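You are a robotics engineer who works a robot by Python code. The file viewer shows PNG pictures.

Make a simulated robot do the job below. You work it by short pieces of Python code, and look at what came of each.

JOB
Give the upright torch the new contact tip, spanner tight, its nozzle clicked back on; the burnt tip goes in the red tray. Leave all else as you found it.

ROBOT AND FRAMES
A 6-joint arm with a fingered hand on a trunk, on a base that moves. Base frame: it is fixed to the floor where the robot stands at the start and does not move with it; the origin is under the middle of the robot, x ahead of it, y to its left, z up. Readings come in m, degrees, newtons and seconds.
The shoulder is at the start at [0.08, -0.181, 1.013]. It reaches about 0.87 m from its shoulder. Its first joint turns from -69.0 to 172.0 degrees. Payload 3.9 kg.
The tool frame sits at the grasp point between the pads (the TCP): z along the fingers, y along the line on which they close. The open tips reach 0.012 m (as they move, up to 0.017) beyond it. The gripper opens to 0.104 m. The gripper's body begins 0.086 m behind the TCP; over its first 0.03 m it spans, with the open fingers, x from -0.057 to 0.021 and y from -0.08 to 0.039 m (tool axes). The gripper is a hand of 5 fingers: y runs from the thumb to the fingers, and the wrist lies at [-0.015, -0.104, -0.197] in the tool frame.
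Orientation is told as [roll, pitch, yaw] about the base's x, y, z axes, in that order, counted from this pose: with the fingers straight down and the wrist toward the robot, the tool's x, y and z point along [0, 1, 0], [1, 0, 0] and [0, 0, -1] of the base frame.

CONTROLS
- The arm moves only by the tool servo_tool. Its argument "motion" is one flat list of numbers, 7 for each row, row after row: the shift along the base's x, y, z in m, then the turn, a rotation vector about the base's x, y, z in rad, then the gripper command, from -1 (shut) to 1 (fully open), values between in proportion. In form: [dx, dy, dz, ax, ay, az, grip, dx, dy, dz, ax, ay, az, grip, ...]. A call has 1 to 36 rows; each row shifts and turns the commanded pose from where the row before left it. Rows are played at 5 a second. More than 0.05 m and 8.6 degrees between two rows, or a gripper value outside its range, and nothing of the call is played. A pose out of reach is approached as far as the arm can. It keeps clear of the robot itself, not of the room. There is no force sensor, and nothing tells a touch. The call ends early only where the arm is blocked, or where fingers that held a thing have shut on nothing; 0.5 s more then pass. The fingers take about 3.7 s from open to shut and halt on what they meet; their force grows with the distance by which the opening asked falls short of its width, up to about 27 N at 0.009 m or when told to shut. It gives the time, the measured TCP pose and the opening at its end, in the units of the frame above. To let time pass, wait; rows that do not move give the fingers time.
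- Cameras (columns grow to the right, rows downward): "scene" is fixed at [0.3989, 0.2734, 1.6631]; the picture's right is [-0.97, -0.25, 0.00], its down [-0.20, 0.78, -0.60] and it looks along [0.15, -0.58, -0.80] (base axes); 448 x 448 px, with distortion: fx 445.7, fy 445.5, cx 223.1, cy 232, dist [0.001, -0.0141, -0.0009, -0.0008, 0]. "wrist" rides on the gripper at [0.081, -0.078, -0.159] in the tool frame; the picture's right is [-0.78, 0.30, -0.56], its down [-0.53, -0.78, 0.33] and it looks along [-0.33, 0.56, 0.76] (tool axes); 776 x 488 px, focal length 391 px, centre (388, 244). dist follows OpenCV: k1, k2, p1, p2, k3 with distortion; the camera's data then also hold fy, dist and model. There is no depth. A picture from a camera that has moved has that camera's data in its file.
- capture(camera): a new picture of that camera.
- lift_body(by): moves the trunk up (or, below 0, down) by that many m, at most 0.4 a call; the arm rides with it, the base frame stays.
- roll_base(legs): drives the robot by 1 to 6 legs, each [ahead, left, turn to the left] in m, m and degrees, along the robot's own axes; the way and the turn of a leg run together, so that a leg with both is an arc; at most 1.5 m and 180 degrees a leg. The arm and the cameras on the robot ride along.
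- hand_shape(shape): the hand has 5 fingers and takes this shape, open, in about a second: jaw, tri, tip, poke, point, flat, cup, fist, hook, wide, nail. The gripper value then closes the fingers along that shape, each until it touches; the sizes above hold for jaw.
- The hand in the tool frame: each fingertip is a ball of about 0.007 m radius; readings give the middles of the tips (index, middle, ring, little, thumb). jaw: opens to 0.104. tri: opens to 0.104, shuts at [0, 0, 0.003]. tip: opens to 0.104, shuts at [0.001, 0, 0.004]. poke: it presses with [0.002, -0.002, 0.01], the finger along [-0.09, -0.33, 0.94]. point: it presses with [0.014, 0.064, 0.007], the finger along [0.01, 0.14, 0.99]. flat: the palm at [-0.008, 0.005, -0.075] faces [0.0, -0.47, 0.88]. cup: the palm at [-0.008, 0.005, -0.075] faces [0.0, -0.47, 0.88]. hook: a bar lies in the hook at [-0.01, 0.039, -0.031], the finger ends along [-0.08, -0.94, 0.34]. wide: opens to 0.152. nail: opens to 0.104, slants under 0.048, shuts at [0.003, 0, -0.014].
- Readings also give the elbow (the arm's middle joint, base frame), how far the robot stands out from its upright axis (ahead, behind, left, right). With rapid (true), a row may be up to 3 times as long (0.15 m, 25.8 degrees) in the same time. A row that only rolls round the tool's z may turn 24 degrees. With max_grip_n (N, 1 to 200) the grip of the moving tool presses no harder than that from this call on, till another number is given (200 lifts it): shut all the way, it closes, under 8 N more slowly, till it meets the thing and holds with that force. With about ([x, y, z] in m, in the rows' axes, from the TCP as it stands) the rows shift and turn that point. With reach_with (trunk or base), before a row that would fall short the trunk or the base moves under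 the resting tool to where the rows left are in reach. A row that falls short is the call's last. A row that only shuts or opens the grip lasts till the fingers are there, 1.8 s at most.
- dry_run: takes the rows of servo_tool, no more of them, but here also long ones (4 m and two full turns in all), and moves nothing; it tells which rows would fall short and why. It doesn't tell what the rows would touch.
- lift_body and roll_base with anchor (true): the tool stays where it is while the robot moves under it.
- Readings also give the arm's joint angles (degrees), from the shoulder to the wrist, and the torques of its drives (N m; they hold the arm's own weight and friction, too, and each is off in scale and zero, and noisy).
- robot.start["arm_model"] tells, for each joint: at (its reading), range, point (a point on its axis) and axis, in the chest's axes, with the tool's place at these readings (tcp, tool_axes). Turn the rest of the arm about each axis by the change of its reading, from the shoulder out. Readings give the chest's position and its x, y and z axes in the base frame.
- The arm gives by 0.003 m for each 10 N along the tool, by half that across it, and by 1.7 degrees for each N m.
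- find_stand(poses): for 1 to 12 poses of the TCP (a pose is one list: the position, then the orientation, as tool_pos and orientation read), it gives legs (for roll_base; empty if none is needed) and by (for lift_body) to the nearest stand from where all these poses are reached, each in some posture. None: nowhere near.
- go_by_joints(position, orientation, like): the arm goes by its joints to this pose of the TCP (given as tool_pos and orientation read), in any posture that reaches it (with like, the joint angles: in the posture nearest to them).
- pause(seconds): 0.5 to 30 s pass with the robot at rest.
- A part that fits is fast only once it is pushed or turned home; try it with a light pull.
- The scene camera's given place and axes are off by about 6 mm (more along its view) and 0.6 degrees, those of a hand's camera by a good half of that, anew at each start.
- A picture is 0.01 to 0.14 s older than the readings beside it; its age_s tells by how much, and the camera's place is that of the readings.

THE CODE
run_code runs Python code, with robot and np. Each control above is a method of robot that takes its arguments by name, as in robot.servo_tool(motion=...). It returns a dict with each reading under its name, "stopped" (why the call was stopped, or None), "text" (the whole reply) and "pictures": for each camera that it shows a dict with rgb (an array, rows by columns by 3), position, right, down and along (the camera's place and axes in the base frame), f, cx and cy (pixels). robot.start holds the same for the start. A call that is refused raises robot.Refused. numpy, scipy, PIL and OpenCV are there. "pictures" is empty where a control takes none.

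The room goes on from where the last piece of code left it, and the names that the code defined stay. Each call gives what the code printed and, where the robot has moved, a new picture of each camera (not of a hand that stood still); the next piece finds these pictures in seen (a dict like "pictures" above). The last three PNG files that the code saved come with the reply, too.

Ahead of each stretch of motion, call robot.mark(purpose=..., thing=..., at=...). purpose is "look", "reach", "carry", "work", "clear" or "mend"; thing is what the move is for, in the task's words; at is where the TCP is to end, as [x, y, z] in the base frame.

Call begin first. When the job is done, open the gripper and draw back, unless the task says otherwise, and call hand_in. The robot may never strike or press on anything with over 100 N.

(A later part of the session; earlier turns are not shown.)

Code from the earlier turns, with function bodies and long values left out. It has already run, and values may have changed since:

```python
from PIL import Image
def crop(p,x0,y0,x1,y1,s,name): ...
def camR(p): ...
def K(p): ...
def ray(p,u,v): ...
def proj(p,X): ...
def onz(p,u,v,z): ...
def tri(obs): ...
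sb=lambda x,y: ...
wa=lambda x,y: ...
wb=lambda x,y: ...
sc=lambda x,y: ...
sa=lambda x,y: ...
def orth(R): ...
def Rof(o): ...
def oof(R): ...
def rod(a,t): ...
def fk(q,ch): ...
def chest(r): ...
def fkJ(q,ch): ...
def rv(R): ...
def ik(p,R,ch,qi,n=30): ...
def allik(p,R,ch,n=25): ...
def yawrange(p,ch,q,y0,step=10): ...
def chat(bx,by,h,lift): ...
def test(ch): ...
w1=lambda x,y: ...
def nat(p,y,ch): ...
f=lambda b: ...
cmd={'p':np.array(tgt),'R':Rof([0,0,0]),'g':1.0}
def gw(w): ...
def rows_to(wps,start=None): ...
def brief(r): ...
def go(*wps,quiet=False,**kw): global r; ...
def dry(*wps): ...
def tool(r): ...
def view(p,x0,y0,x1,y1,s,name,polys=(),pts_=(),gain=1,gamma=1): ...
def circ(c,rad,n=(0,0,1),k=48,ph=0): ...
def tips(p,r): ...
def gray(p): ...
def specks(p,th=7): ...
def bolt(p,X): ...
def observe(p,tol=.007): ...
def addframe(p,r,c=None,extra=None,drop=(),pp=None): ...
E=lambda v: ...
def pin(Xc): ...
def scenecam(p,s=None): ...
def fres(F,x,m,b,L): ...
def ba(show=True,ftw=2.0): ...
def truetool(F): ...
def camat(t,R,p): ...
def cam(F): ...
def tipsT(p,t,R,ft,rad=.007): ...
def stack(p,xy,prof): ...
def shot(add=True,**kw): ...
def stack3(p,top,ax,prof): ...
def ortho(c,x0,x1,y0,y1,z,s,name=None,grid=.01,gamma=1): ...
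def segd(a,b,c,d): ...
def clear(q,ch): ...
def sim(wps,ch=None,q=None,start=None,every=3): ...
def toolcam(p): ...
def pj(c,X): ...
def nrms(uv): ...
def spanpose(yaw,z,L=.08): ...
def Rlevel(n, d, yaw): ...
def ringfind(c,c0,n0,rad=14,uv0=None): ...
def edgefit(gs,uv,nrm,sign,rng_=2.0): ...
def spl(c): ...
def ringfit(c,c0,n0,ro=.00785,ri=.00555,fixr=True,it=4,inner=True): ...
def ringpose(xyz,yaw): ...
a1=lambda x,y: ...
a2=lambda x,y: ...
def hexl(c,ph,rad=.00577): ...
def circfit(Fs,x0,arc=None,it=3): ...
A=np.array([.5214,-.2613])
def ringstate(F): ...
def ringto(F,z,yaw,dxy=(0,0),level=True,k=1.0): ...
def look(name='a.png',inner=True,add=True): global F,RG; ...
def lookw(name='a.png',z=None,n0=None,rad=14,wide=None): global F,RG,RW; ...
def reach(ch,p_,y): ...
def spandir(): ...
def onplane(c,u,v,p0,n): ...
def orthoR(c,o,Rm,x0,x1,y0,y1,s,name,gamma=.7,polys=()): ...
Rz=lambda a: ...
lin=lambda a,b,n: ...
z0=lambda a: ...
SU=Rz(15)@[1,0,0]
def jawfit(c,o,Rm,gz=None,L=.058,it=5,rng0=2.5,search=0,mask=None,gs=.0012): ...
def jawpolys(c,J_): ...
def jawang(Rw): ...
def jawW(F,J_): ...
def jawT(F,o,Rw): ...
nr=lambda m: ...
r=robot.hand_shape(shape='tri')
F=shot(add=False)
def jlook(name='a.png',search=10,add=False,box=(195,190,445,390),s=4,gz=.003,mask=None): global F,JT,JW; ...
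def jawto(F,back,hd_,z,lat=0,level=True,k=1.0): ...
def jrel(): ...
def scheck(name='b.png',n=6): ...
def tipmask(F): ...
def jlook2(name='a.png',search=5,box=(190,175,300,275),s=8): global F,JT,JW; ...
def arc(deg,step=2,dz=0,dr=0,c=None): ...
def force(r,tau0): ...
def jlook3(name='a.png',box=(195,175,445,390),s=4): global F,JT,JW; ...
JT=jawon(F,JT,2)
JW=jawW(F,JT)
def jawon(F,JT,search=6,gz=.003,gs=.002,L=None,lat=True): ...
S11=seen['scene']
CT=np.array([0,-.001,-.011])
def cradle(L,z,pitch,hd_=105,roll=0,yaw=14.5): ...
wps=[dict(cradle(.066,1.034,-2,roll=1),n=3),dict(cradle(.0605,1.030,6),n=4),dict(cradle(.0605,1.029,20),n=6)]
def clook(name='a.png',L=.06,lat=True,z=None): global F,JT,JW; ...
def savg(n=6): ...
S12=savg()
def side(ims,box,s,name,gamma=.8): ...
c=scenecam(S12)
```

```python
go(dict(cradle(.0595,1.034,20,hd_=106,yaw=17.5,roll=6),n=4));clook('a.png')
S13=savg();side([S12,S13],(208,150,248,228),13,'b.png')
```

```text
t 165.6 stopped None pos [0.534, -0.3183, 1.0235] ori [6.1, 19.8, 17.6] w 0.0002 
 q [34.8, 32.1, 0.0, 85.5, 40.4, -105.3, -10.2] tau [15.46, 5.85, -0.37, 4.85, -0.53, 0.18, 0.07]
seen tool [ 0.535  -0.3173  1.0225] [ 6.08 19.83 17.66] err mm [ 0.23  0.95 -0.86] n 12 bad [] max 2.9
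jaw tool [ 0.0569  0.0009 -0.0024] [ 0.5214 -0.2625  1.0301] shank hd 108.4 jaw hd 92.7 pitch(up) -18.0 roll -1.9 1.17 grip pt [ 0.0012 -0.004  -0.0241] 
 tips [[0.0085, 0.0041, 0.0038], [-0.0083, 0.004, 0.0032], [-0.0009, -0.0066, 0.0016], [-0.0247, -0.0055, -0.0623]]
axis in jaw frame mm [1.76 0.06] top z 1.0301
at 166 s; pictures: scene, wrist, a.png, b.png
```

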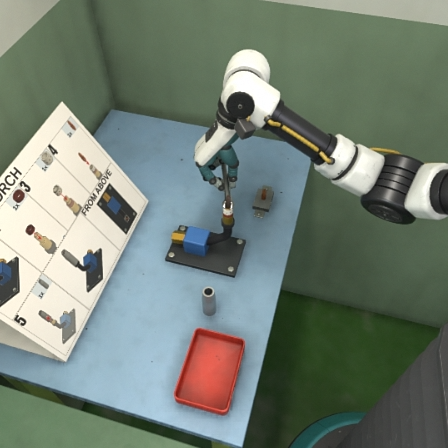

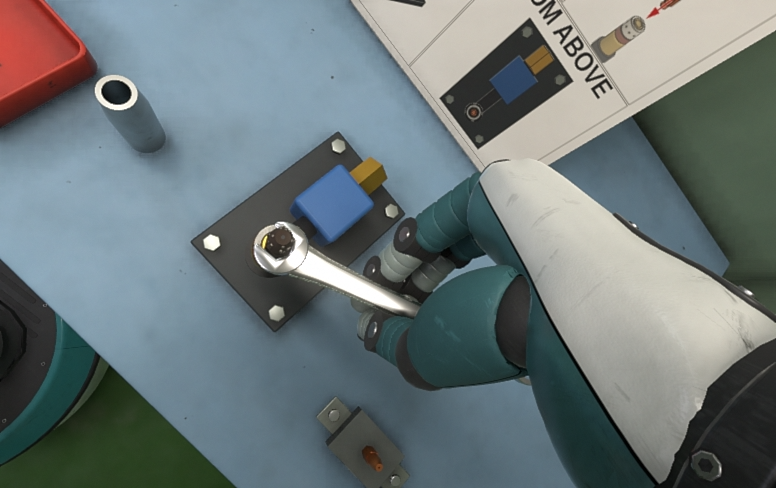

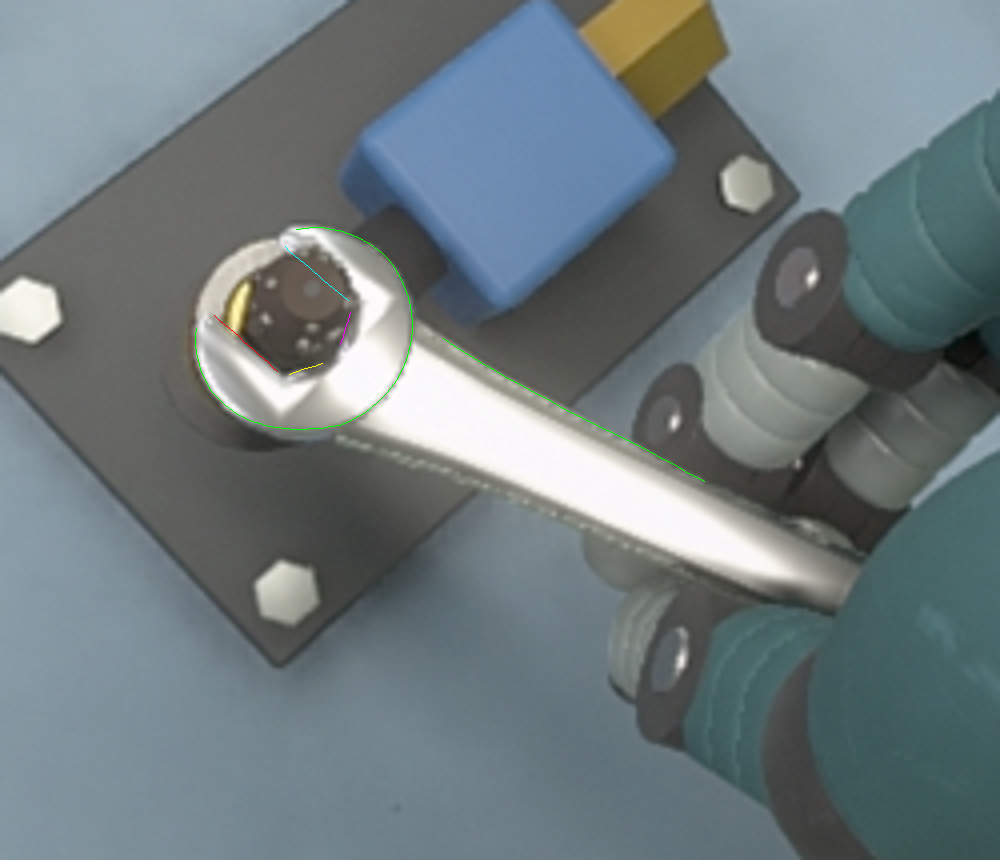

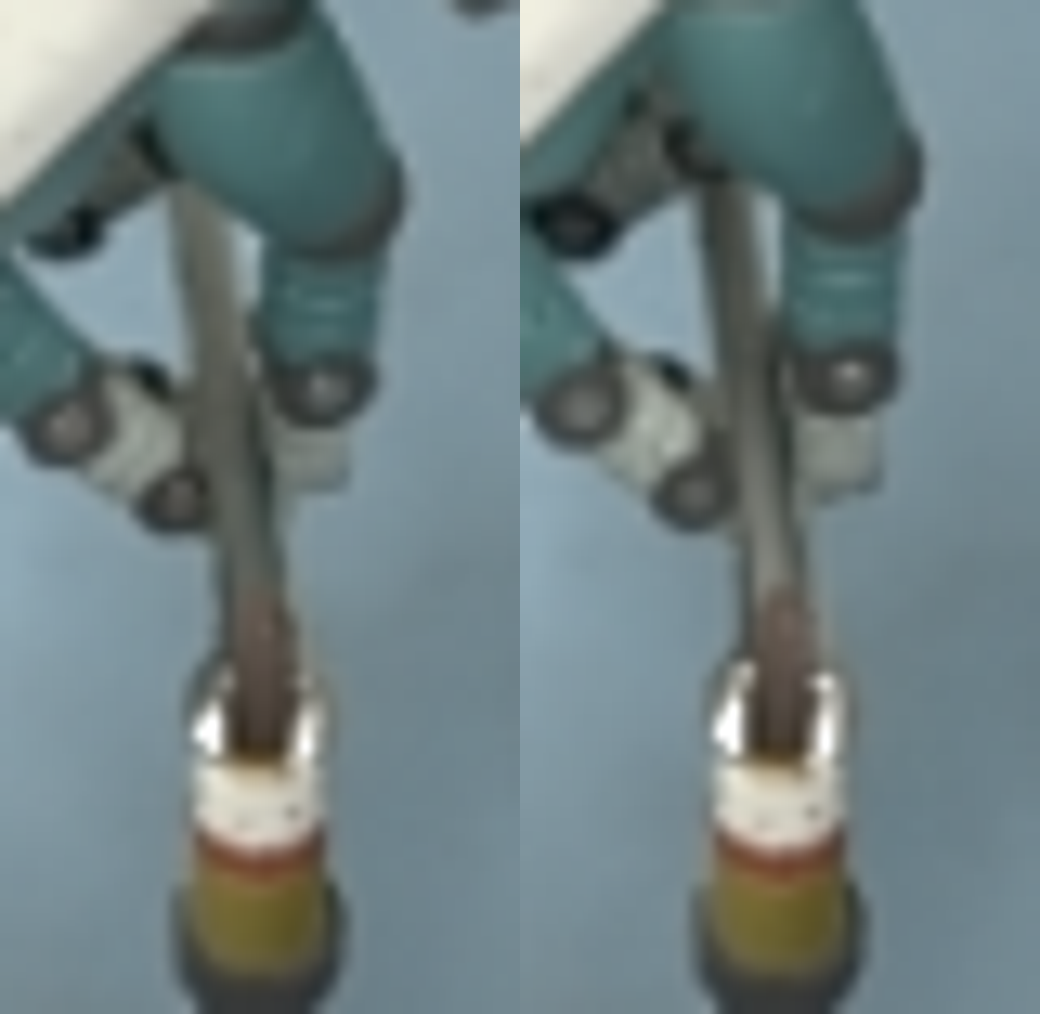

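```python
import inspect
print(cmd)
print({k:v for k,v in r.items() if k not in ('pictures','text')})
ps=robot.capture(camera='scene'); pw=robot.capture(camera='wrist')
from PIL import Image
Image.fromarray(pw['pictures']['wrist']['rgb']).resize((1552,976),Image.LANCZOS).save('w.png')
Image.fromarray(ps['pictures']['scene']['rgb']).resize((1344,1344),Image.LANCZOS).save('s.png')
```

```text
{'p': array([ 0.5348, -0.3182,  1.0234]), 'R': array([[-0.265 ,  0.8962, -0.3558],
       [ 0.9592,  0.2826, -0.0026],
       [ 0.0982, -0.342 , -0.9345]]), 'g': -1}
{'stopped': None, 'time': 165.6, 'tool_pos': [0.534, -0.3183, 1.0235], 'orientation': [6.1, 19.8, 17.6], 'width': 0.0002, 'shape': 'tri', 'fingertips': [[0.0085, 0.0041, 0.0038], [-0.0083, 0.004, 0.0032], [-0.0247, -0.0055, -0.0623], [-0.0361, -0.0074, -0.0681], [-0.0009, -0.0066, 0.0016]], 'joint angles': [34.8, 32.1, 0.0, 85.5, 40.4, -105.3, -10.2], 'joint torques': [15.46, 5.85, -0.37, 4.85, -0.53, 0.18, 0.07], 'elbow': [0.2352, -0.2859, 1.1176], "joints allow a turn about the tool's z of": [100.0, -40.0], 'trunk travel left (down, up)': [-0.436, 0.022], 'robot x, y, heading': [0.0191, 0.0639, 3.7], 'stands out': [0.567, 0.301, 0.284, 0.49], 'chest position': [-0.0099, 0.0552, 1.3325], 'chest axes': [[0.9983, 0.0588, -0.003], [-0.0588, 0.9983, 0.0036], [0.0032, -0.0034, 1.0]]}
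at 166 s; pictures: w.png, s.png
```

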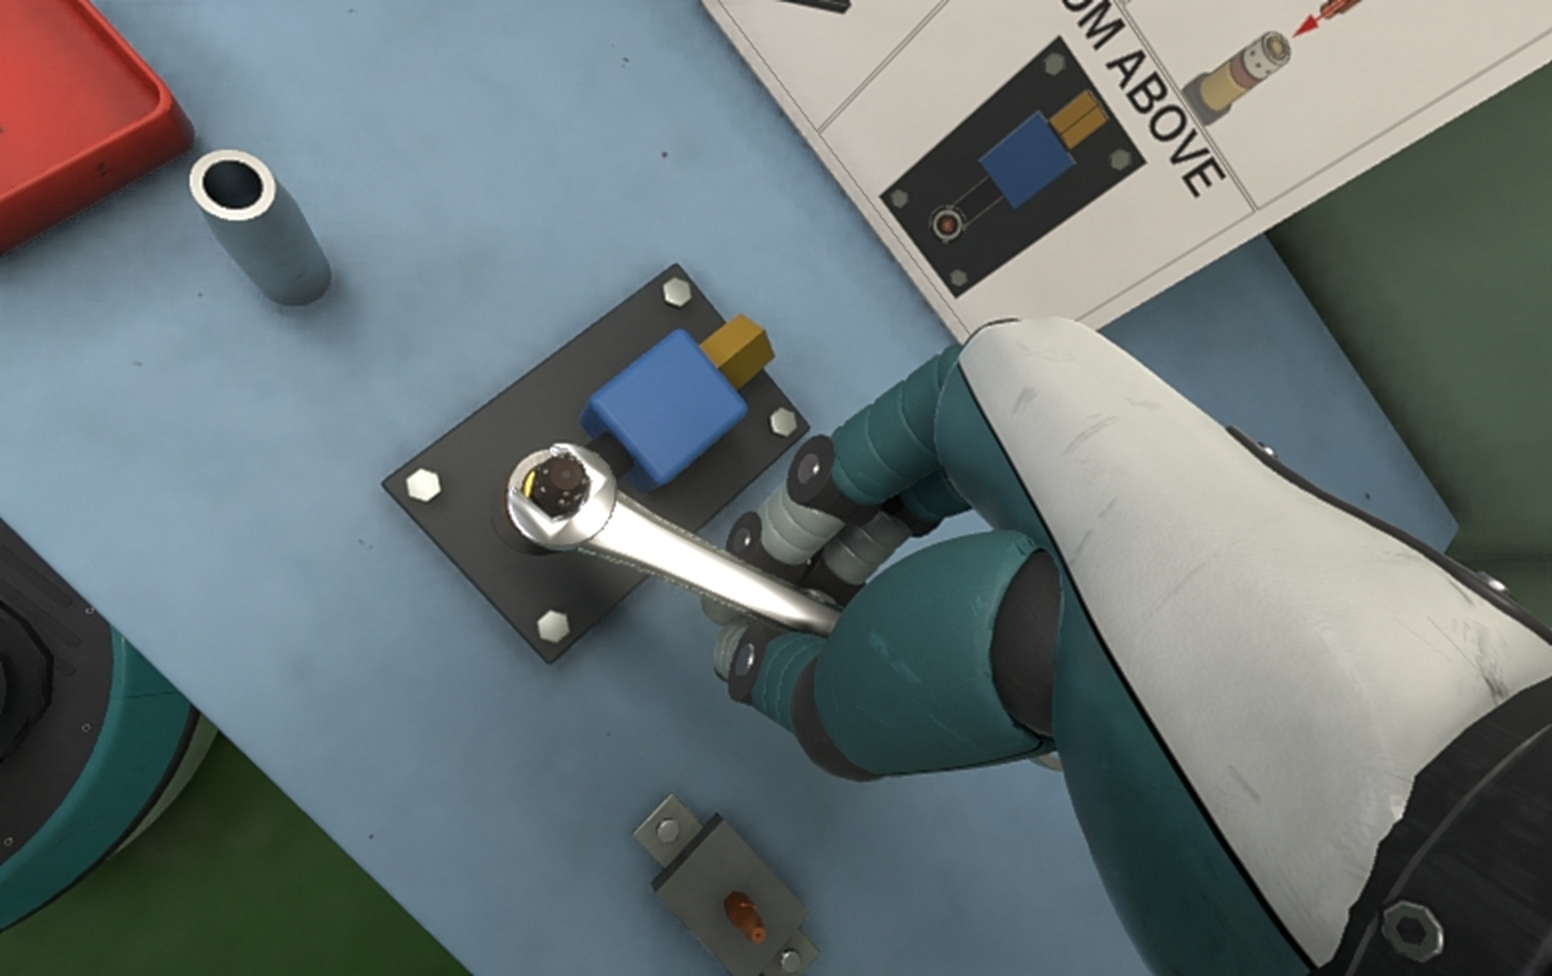

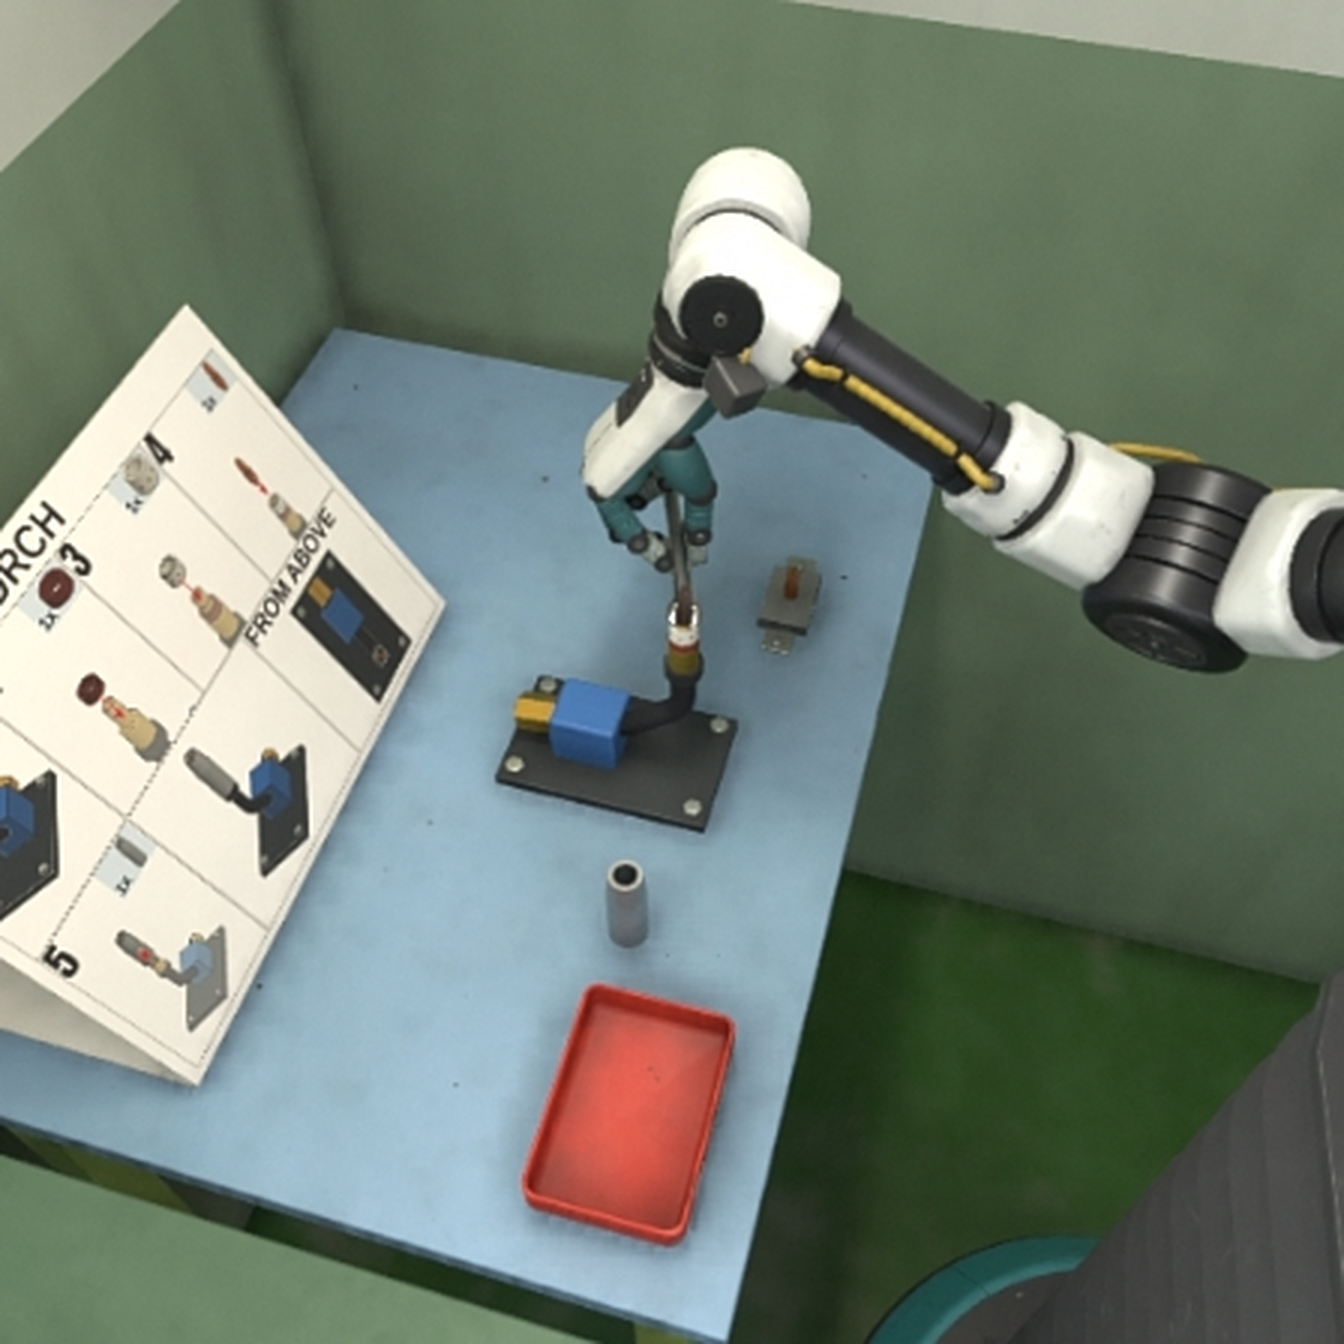

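```python
F=shot(add=False);c=cam(F)
ortho(c,A[0]-.03,A[0]+.045,A[1]-.085,A[1]+.02,1.029,12000,'o.png')
t,R=truetool(F)
tp=[t+R@np.array(x) for x in r['fingertips']]
view(c,240,200,560,400,5,'w.png',pts_=[proj(c,x) for x in tp])
F_c0=F
```

```text
seen tool [ 0.5349 -0.3173  1.0224] [ 6.08 19.81 17.65] err mm [ 0.15  0.96 -0.96] n 13 bad [] max 2.7
at 166 s; pictures: o.png, w.png
```

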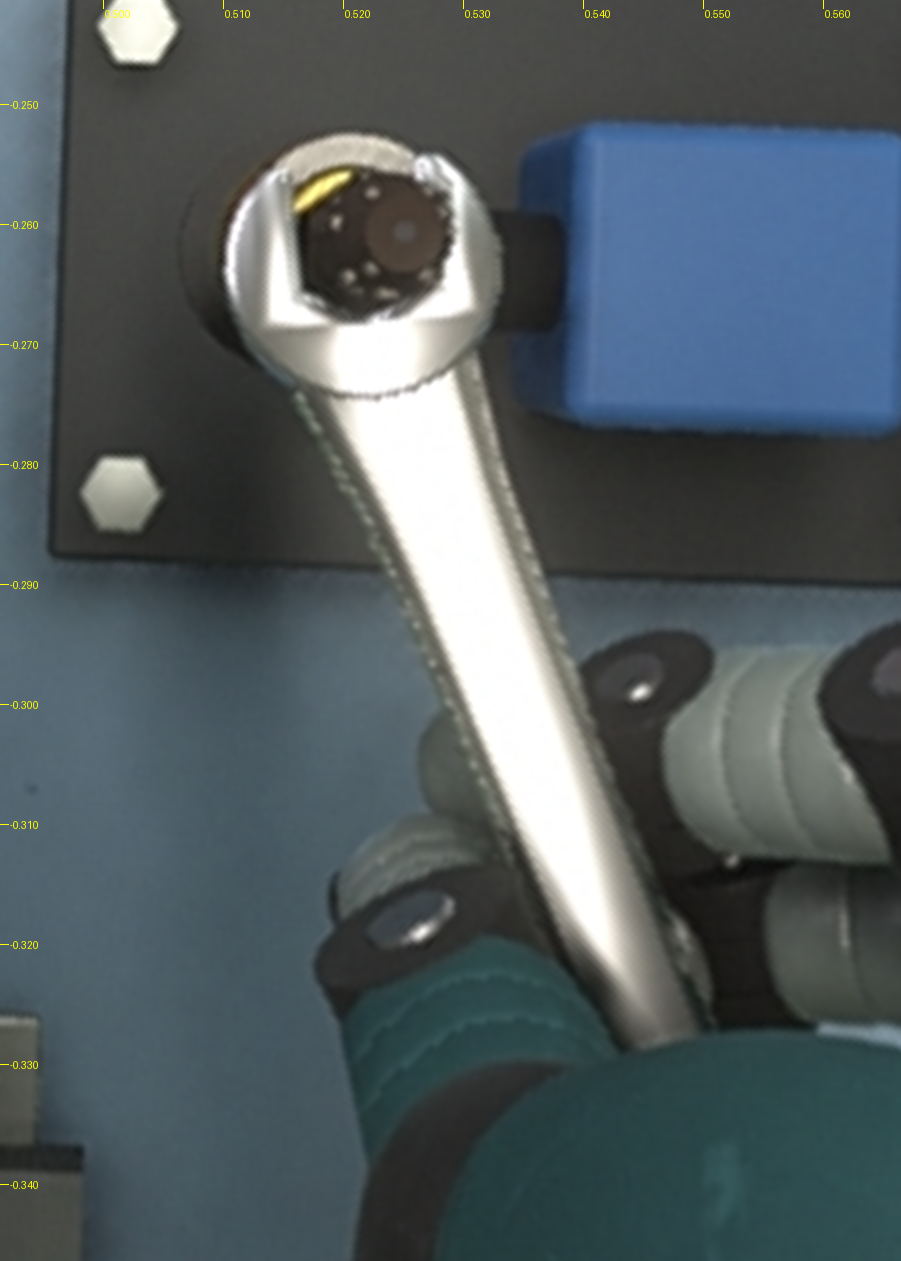

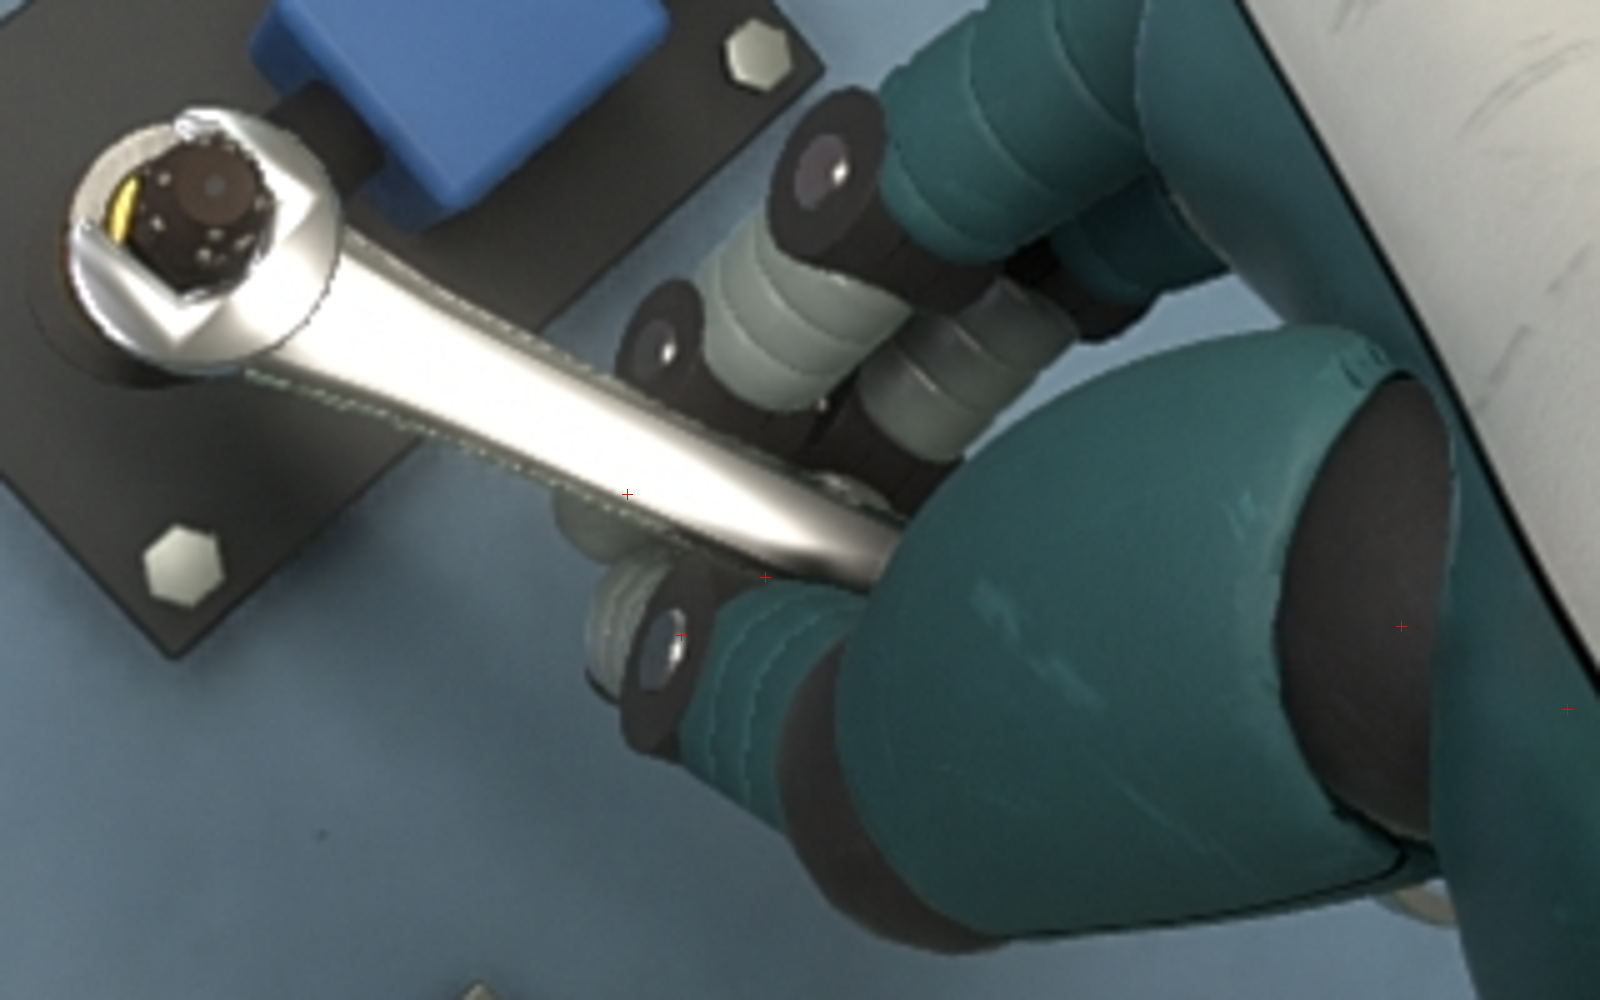

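```python
ims=[robot.capture(camera='wrist')['pictures']['wrist']['rgb'] for i in range(6)]
c=cam(F_c0);c=dict(c);c['rgb']=np.mean(ims,0)
print(c['position'])
J0=np.array([0.5216,-0.262,1.025])
polys=[]
for pit in (0,6,12,18):
    d=Rz(108)@np.array([-np.cos(np.radians(pit)),0,np.sin(np.radians(pit))])
    rc=J0+.1215*d
    n=Rz(108)@np.array([np.sin(np.radians(pit)),0,np.cos(np.radians(pit))]);e2=np.cross(n,d)
    polys.append([proj(c,rc+.008*(np.cos(a)*d+np.sin(a)*e2)) for a in np.linspace(0,2*np.pi,40)])
    print(pit,rc,proj(c,rc))
view(c,470,330,590,410,12,'w.png',polys,gamma=.7)
S=savg();view(S,195,140,255,235,14,'s.png',gamma=.7)
```

```text
[ 0.5006 -0.2657  1.201 ]
0 [ 0.5591 -0.3776  1.025 ] [491.4037 361.8716]
6 [ 0.5589 -0.3769  1.0377] [505.7655 366.1045]
12 [ 0.5583 -0.375   1.0503] [519.6909 369.6438]
18 [ 0.5573 -0.3719  1.0625] [532.9473 372.3006]
at 166 s; pictures: w.png, s.png
```

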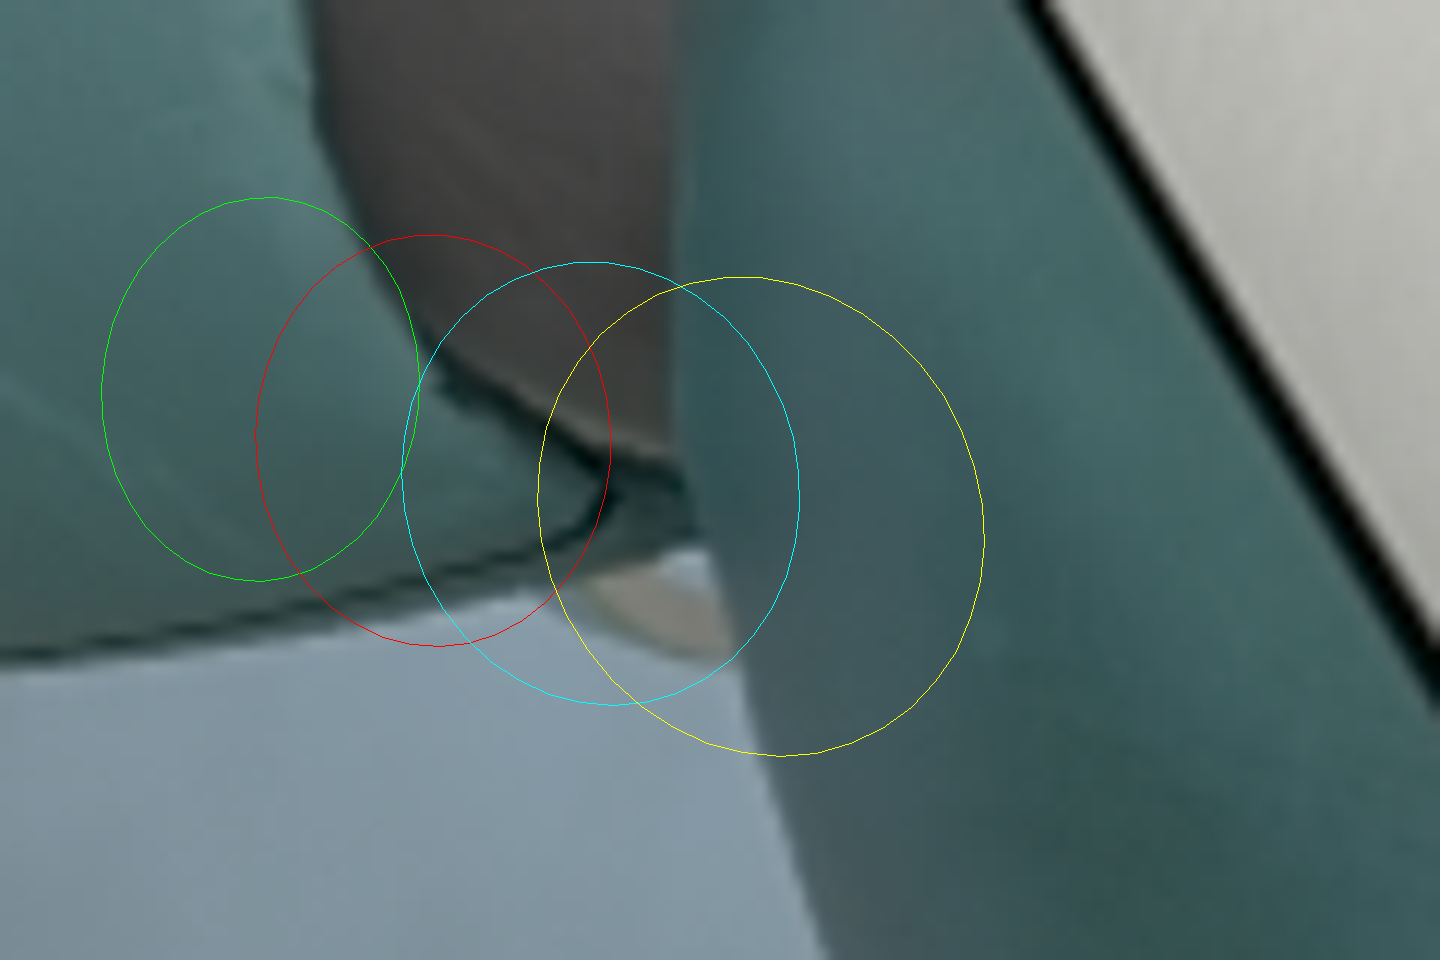

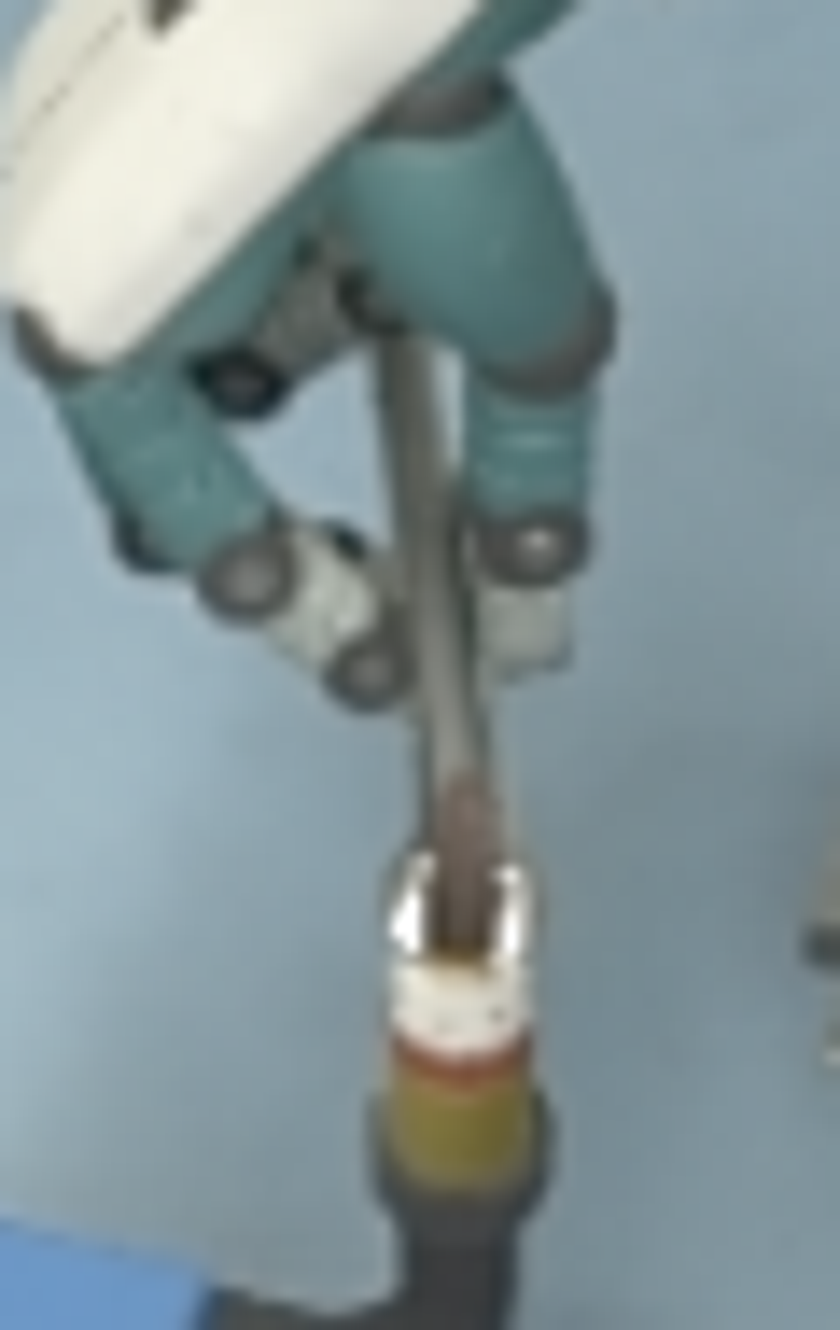

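```python
CT=np.array([0,-.0015,-.014])
w=cradle(.0562,1.0285,20,hd_=108,yaw=18,roll=0)
print(w['p'],cmd['p'])
robot.mark(purpose='mend',thing='spanner',at=[float(x) for x in w['p']])
go(dict(w,n=8))
def lookc(z=1.027):
    global F,S
    F=shot(add=False);c=cam(F)
    ortho(c,A[0]-.03,A[0]+.055,A[1]-.135,A[1]+.02,z,8000,'o.png')
    S=savg();view(S,195,140,255,235,12,'s.png',gamma=.7)
    view(c,220,170,560,420,4,'w.png')
lookc();F_c1=F;S_c1=S
```

```text
[ 0.5356 -0.3158  1.0148] [ 0.5348 -0.3182  1.0234]
t 167.8 stopped None pos [0.5355, -0.3155, 1.0149] ori [-0.1, 20.1, 18.2] w 0.0002 
 q [33.3, 29.1, 0.0, 87.8, 33.0, -104.9, -14.3] tau [14.86, 5.84, -0.4, 4.78, -0.65, 0.19, 0.13]
seen tool [ 0.5359 -0.3146  1.0144] [-0.11 20.08 18.2 ] err mm [ 0.36  1.16 -0.46] n 11 bad [] max 2.4
at 168 s; pictures: scene, wrist, o.png, s.png, w.png
```

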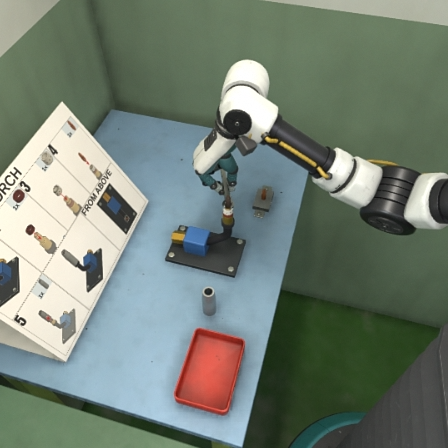

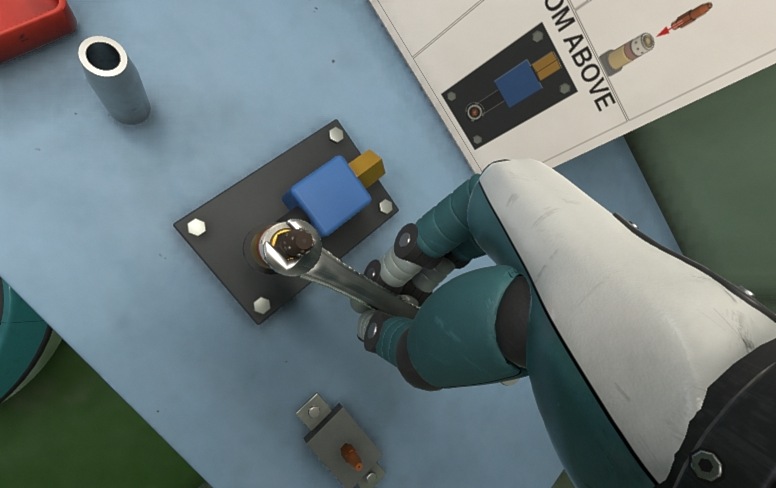

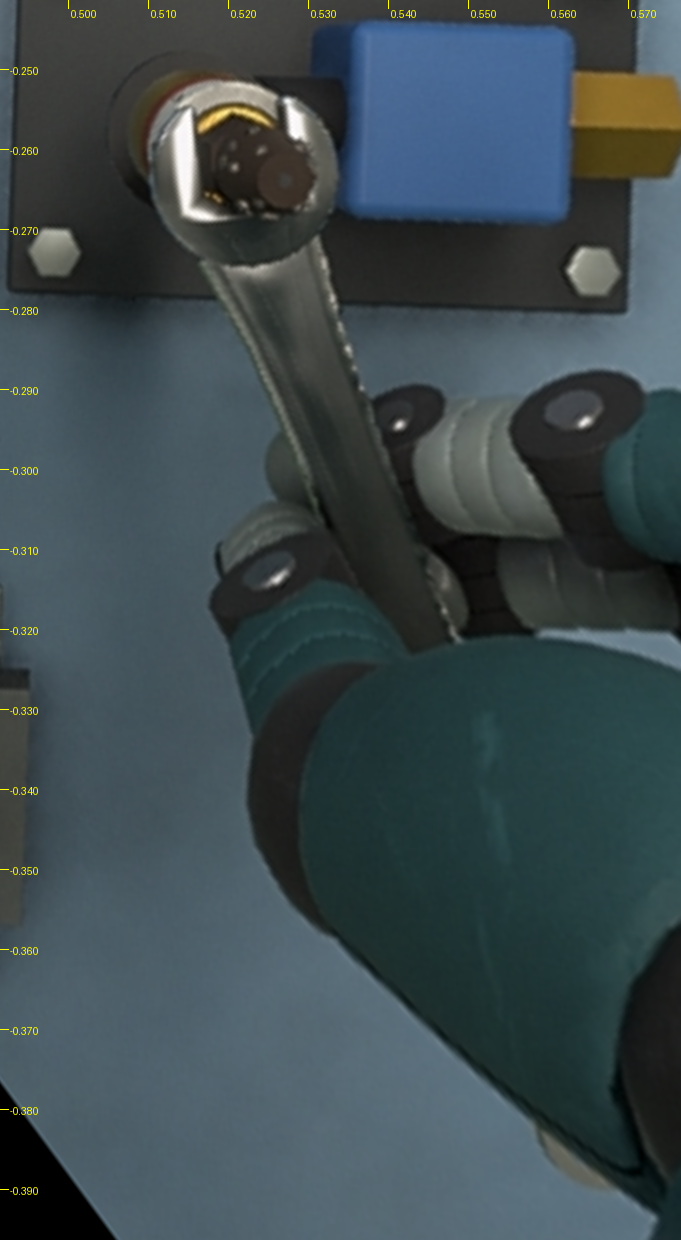

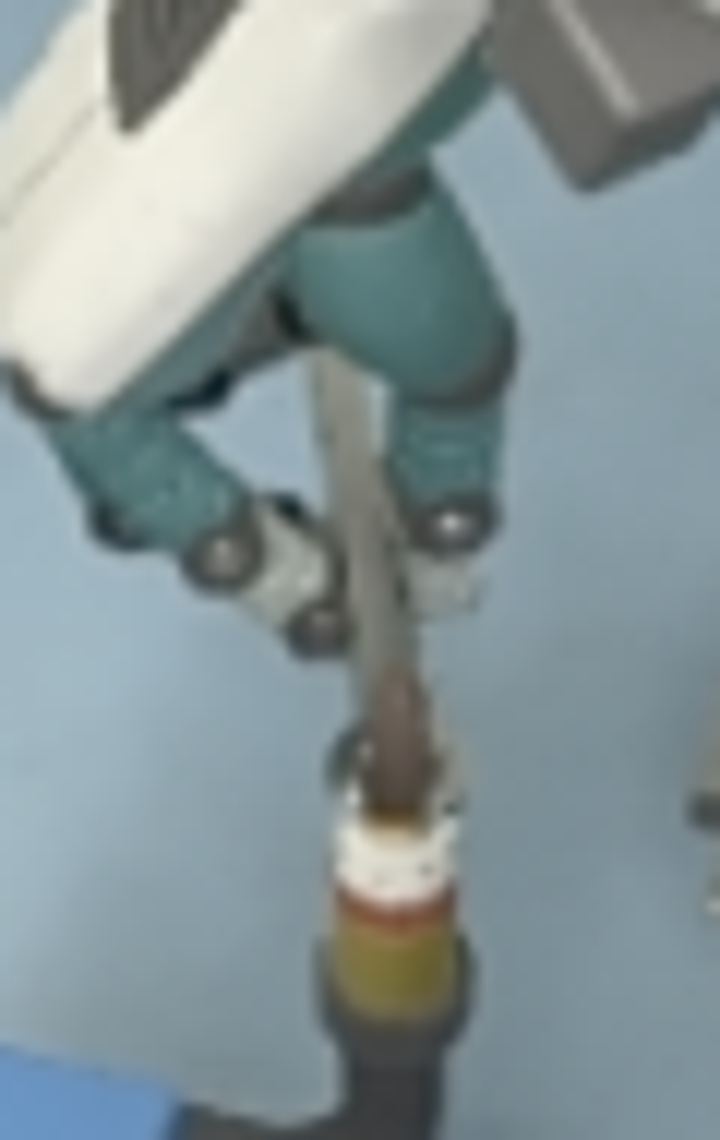

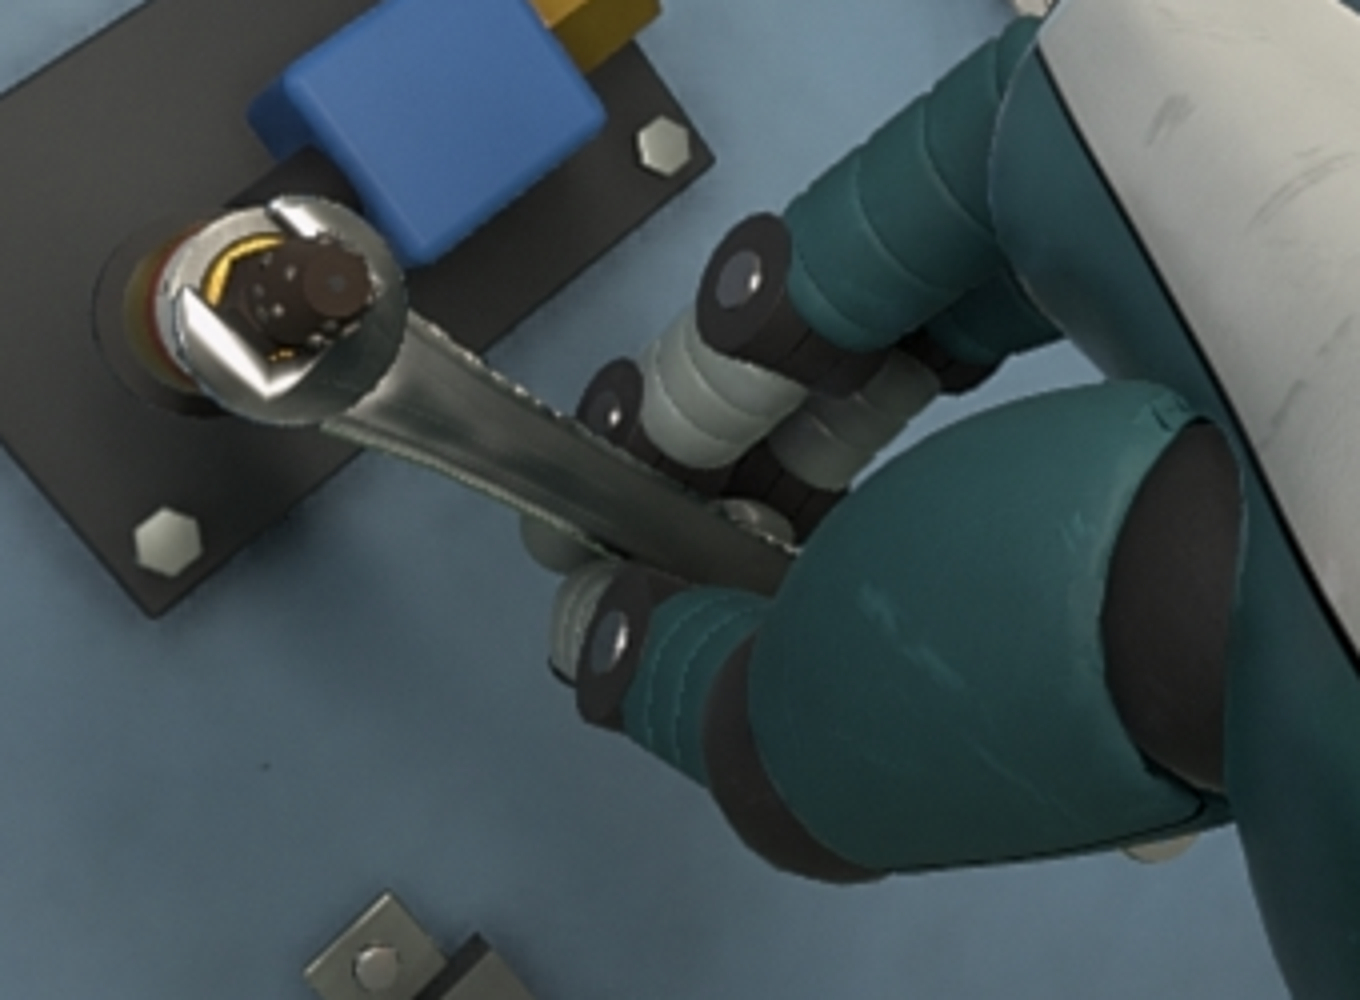

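```python
p=cmd['p']+Rz(93.5)@[-.011,0,0]
robot.mark(purpose='mend',thing='spanner',at=[float(x) for x in p])
go(dict(p=p,n=6))
lookc();F_c2=F;S_c2=S
```

```text
t 169.5 stopped None pos [0.537, -0.3247, 1.0143] ori [0.0, 20.1, 18.2] w 0.0002 
 q [33.8, 30.2, 0.0, 86.2, 33.9, -104.1, -15.2] tau [15.27, 6.35, -0.69, 4.44, -0.63, 0.22, 0.04]
seen tool [ 0.537  -0.3251  1.0142] [-0.07 20.09 18.2 ] err mm [ 0.82  1.68 -0.64] n 10 bad [] max 2.4
at 170 s; pictures: scene, wrist, o.png, s.png, w.png
```

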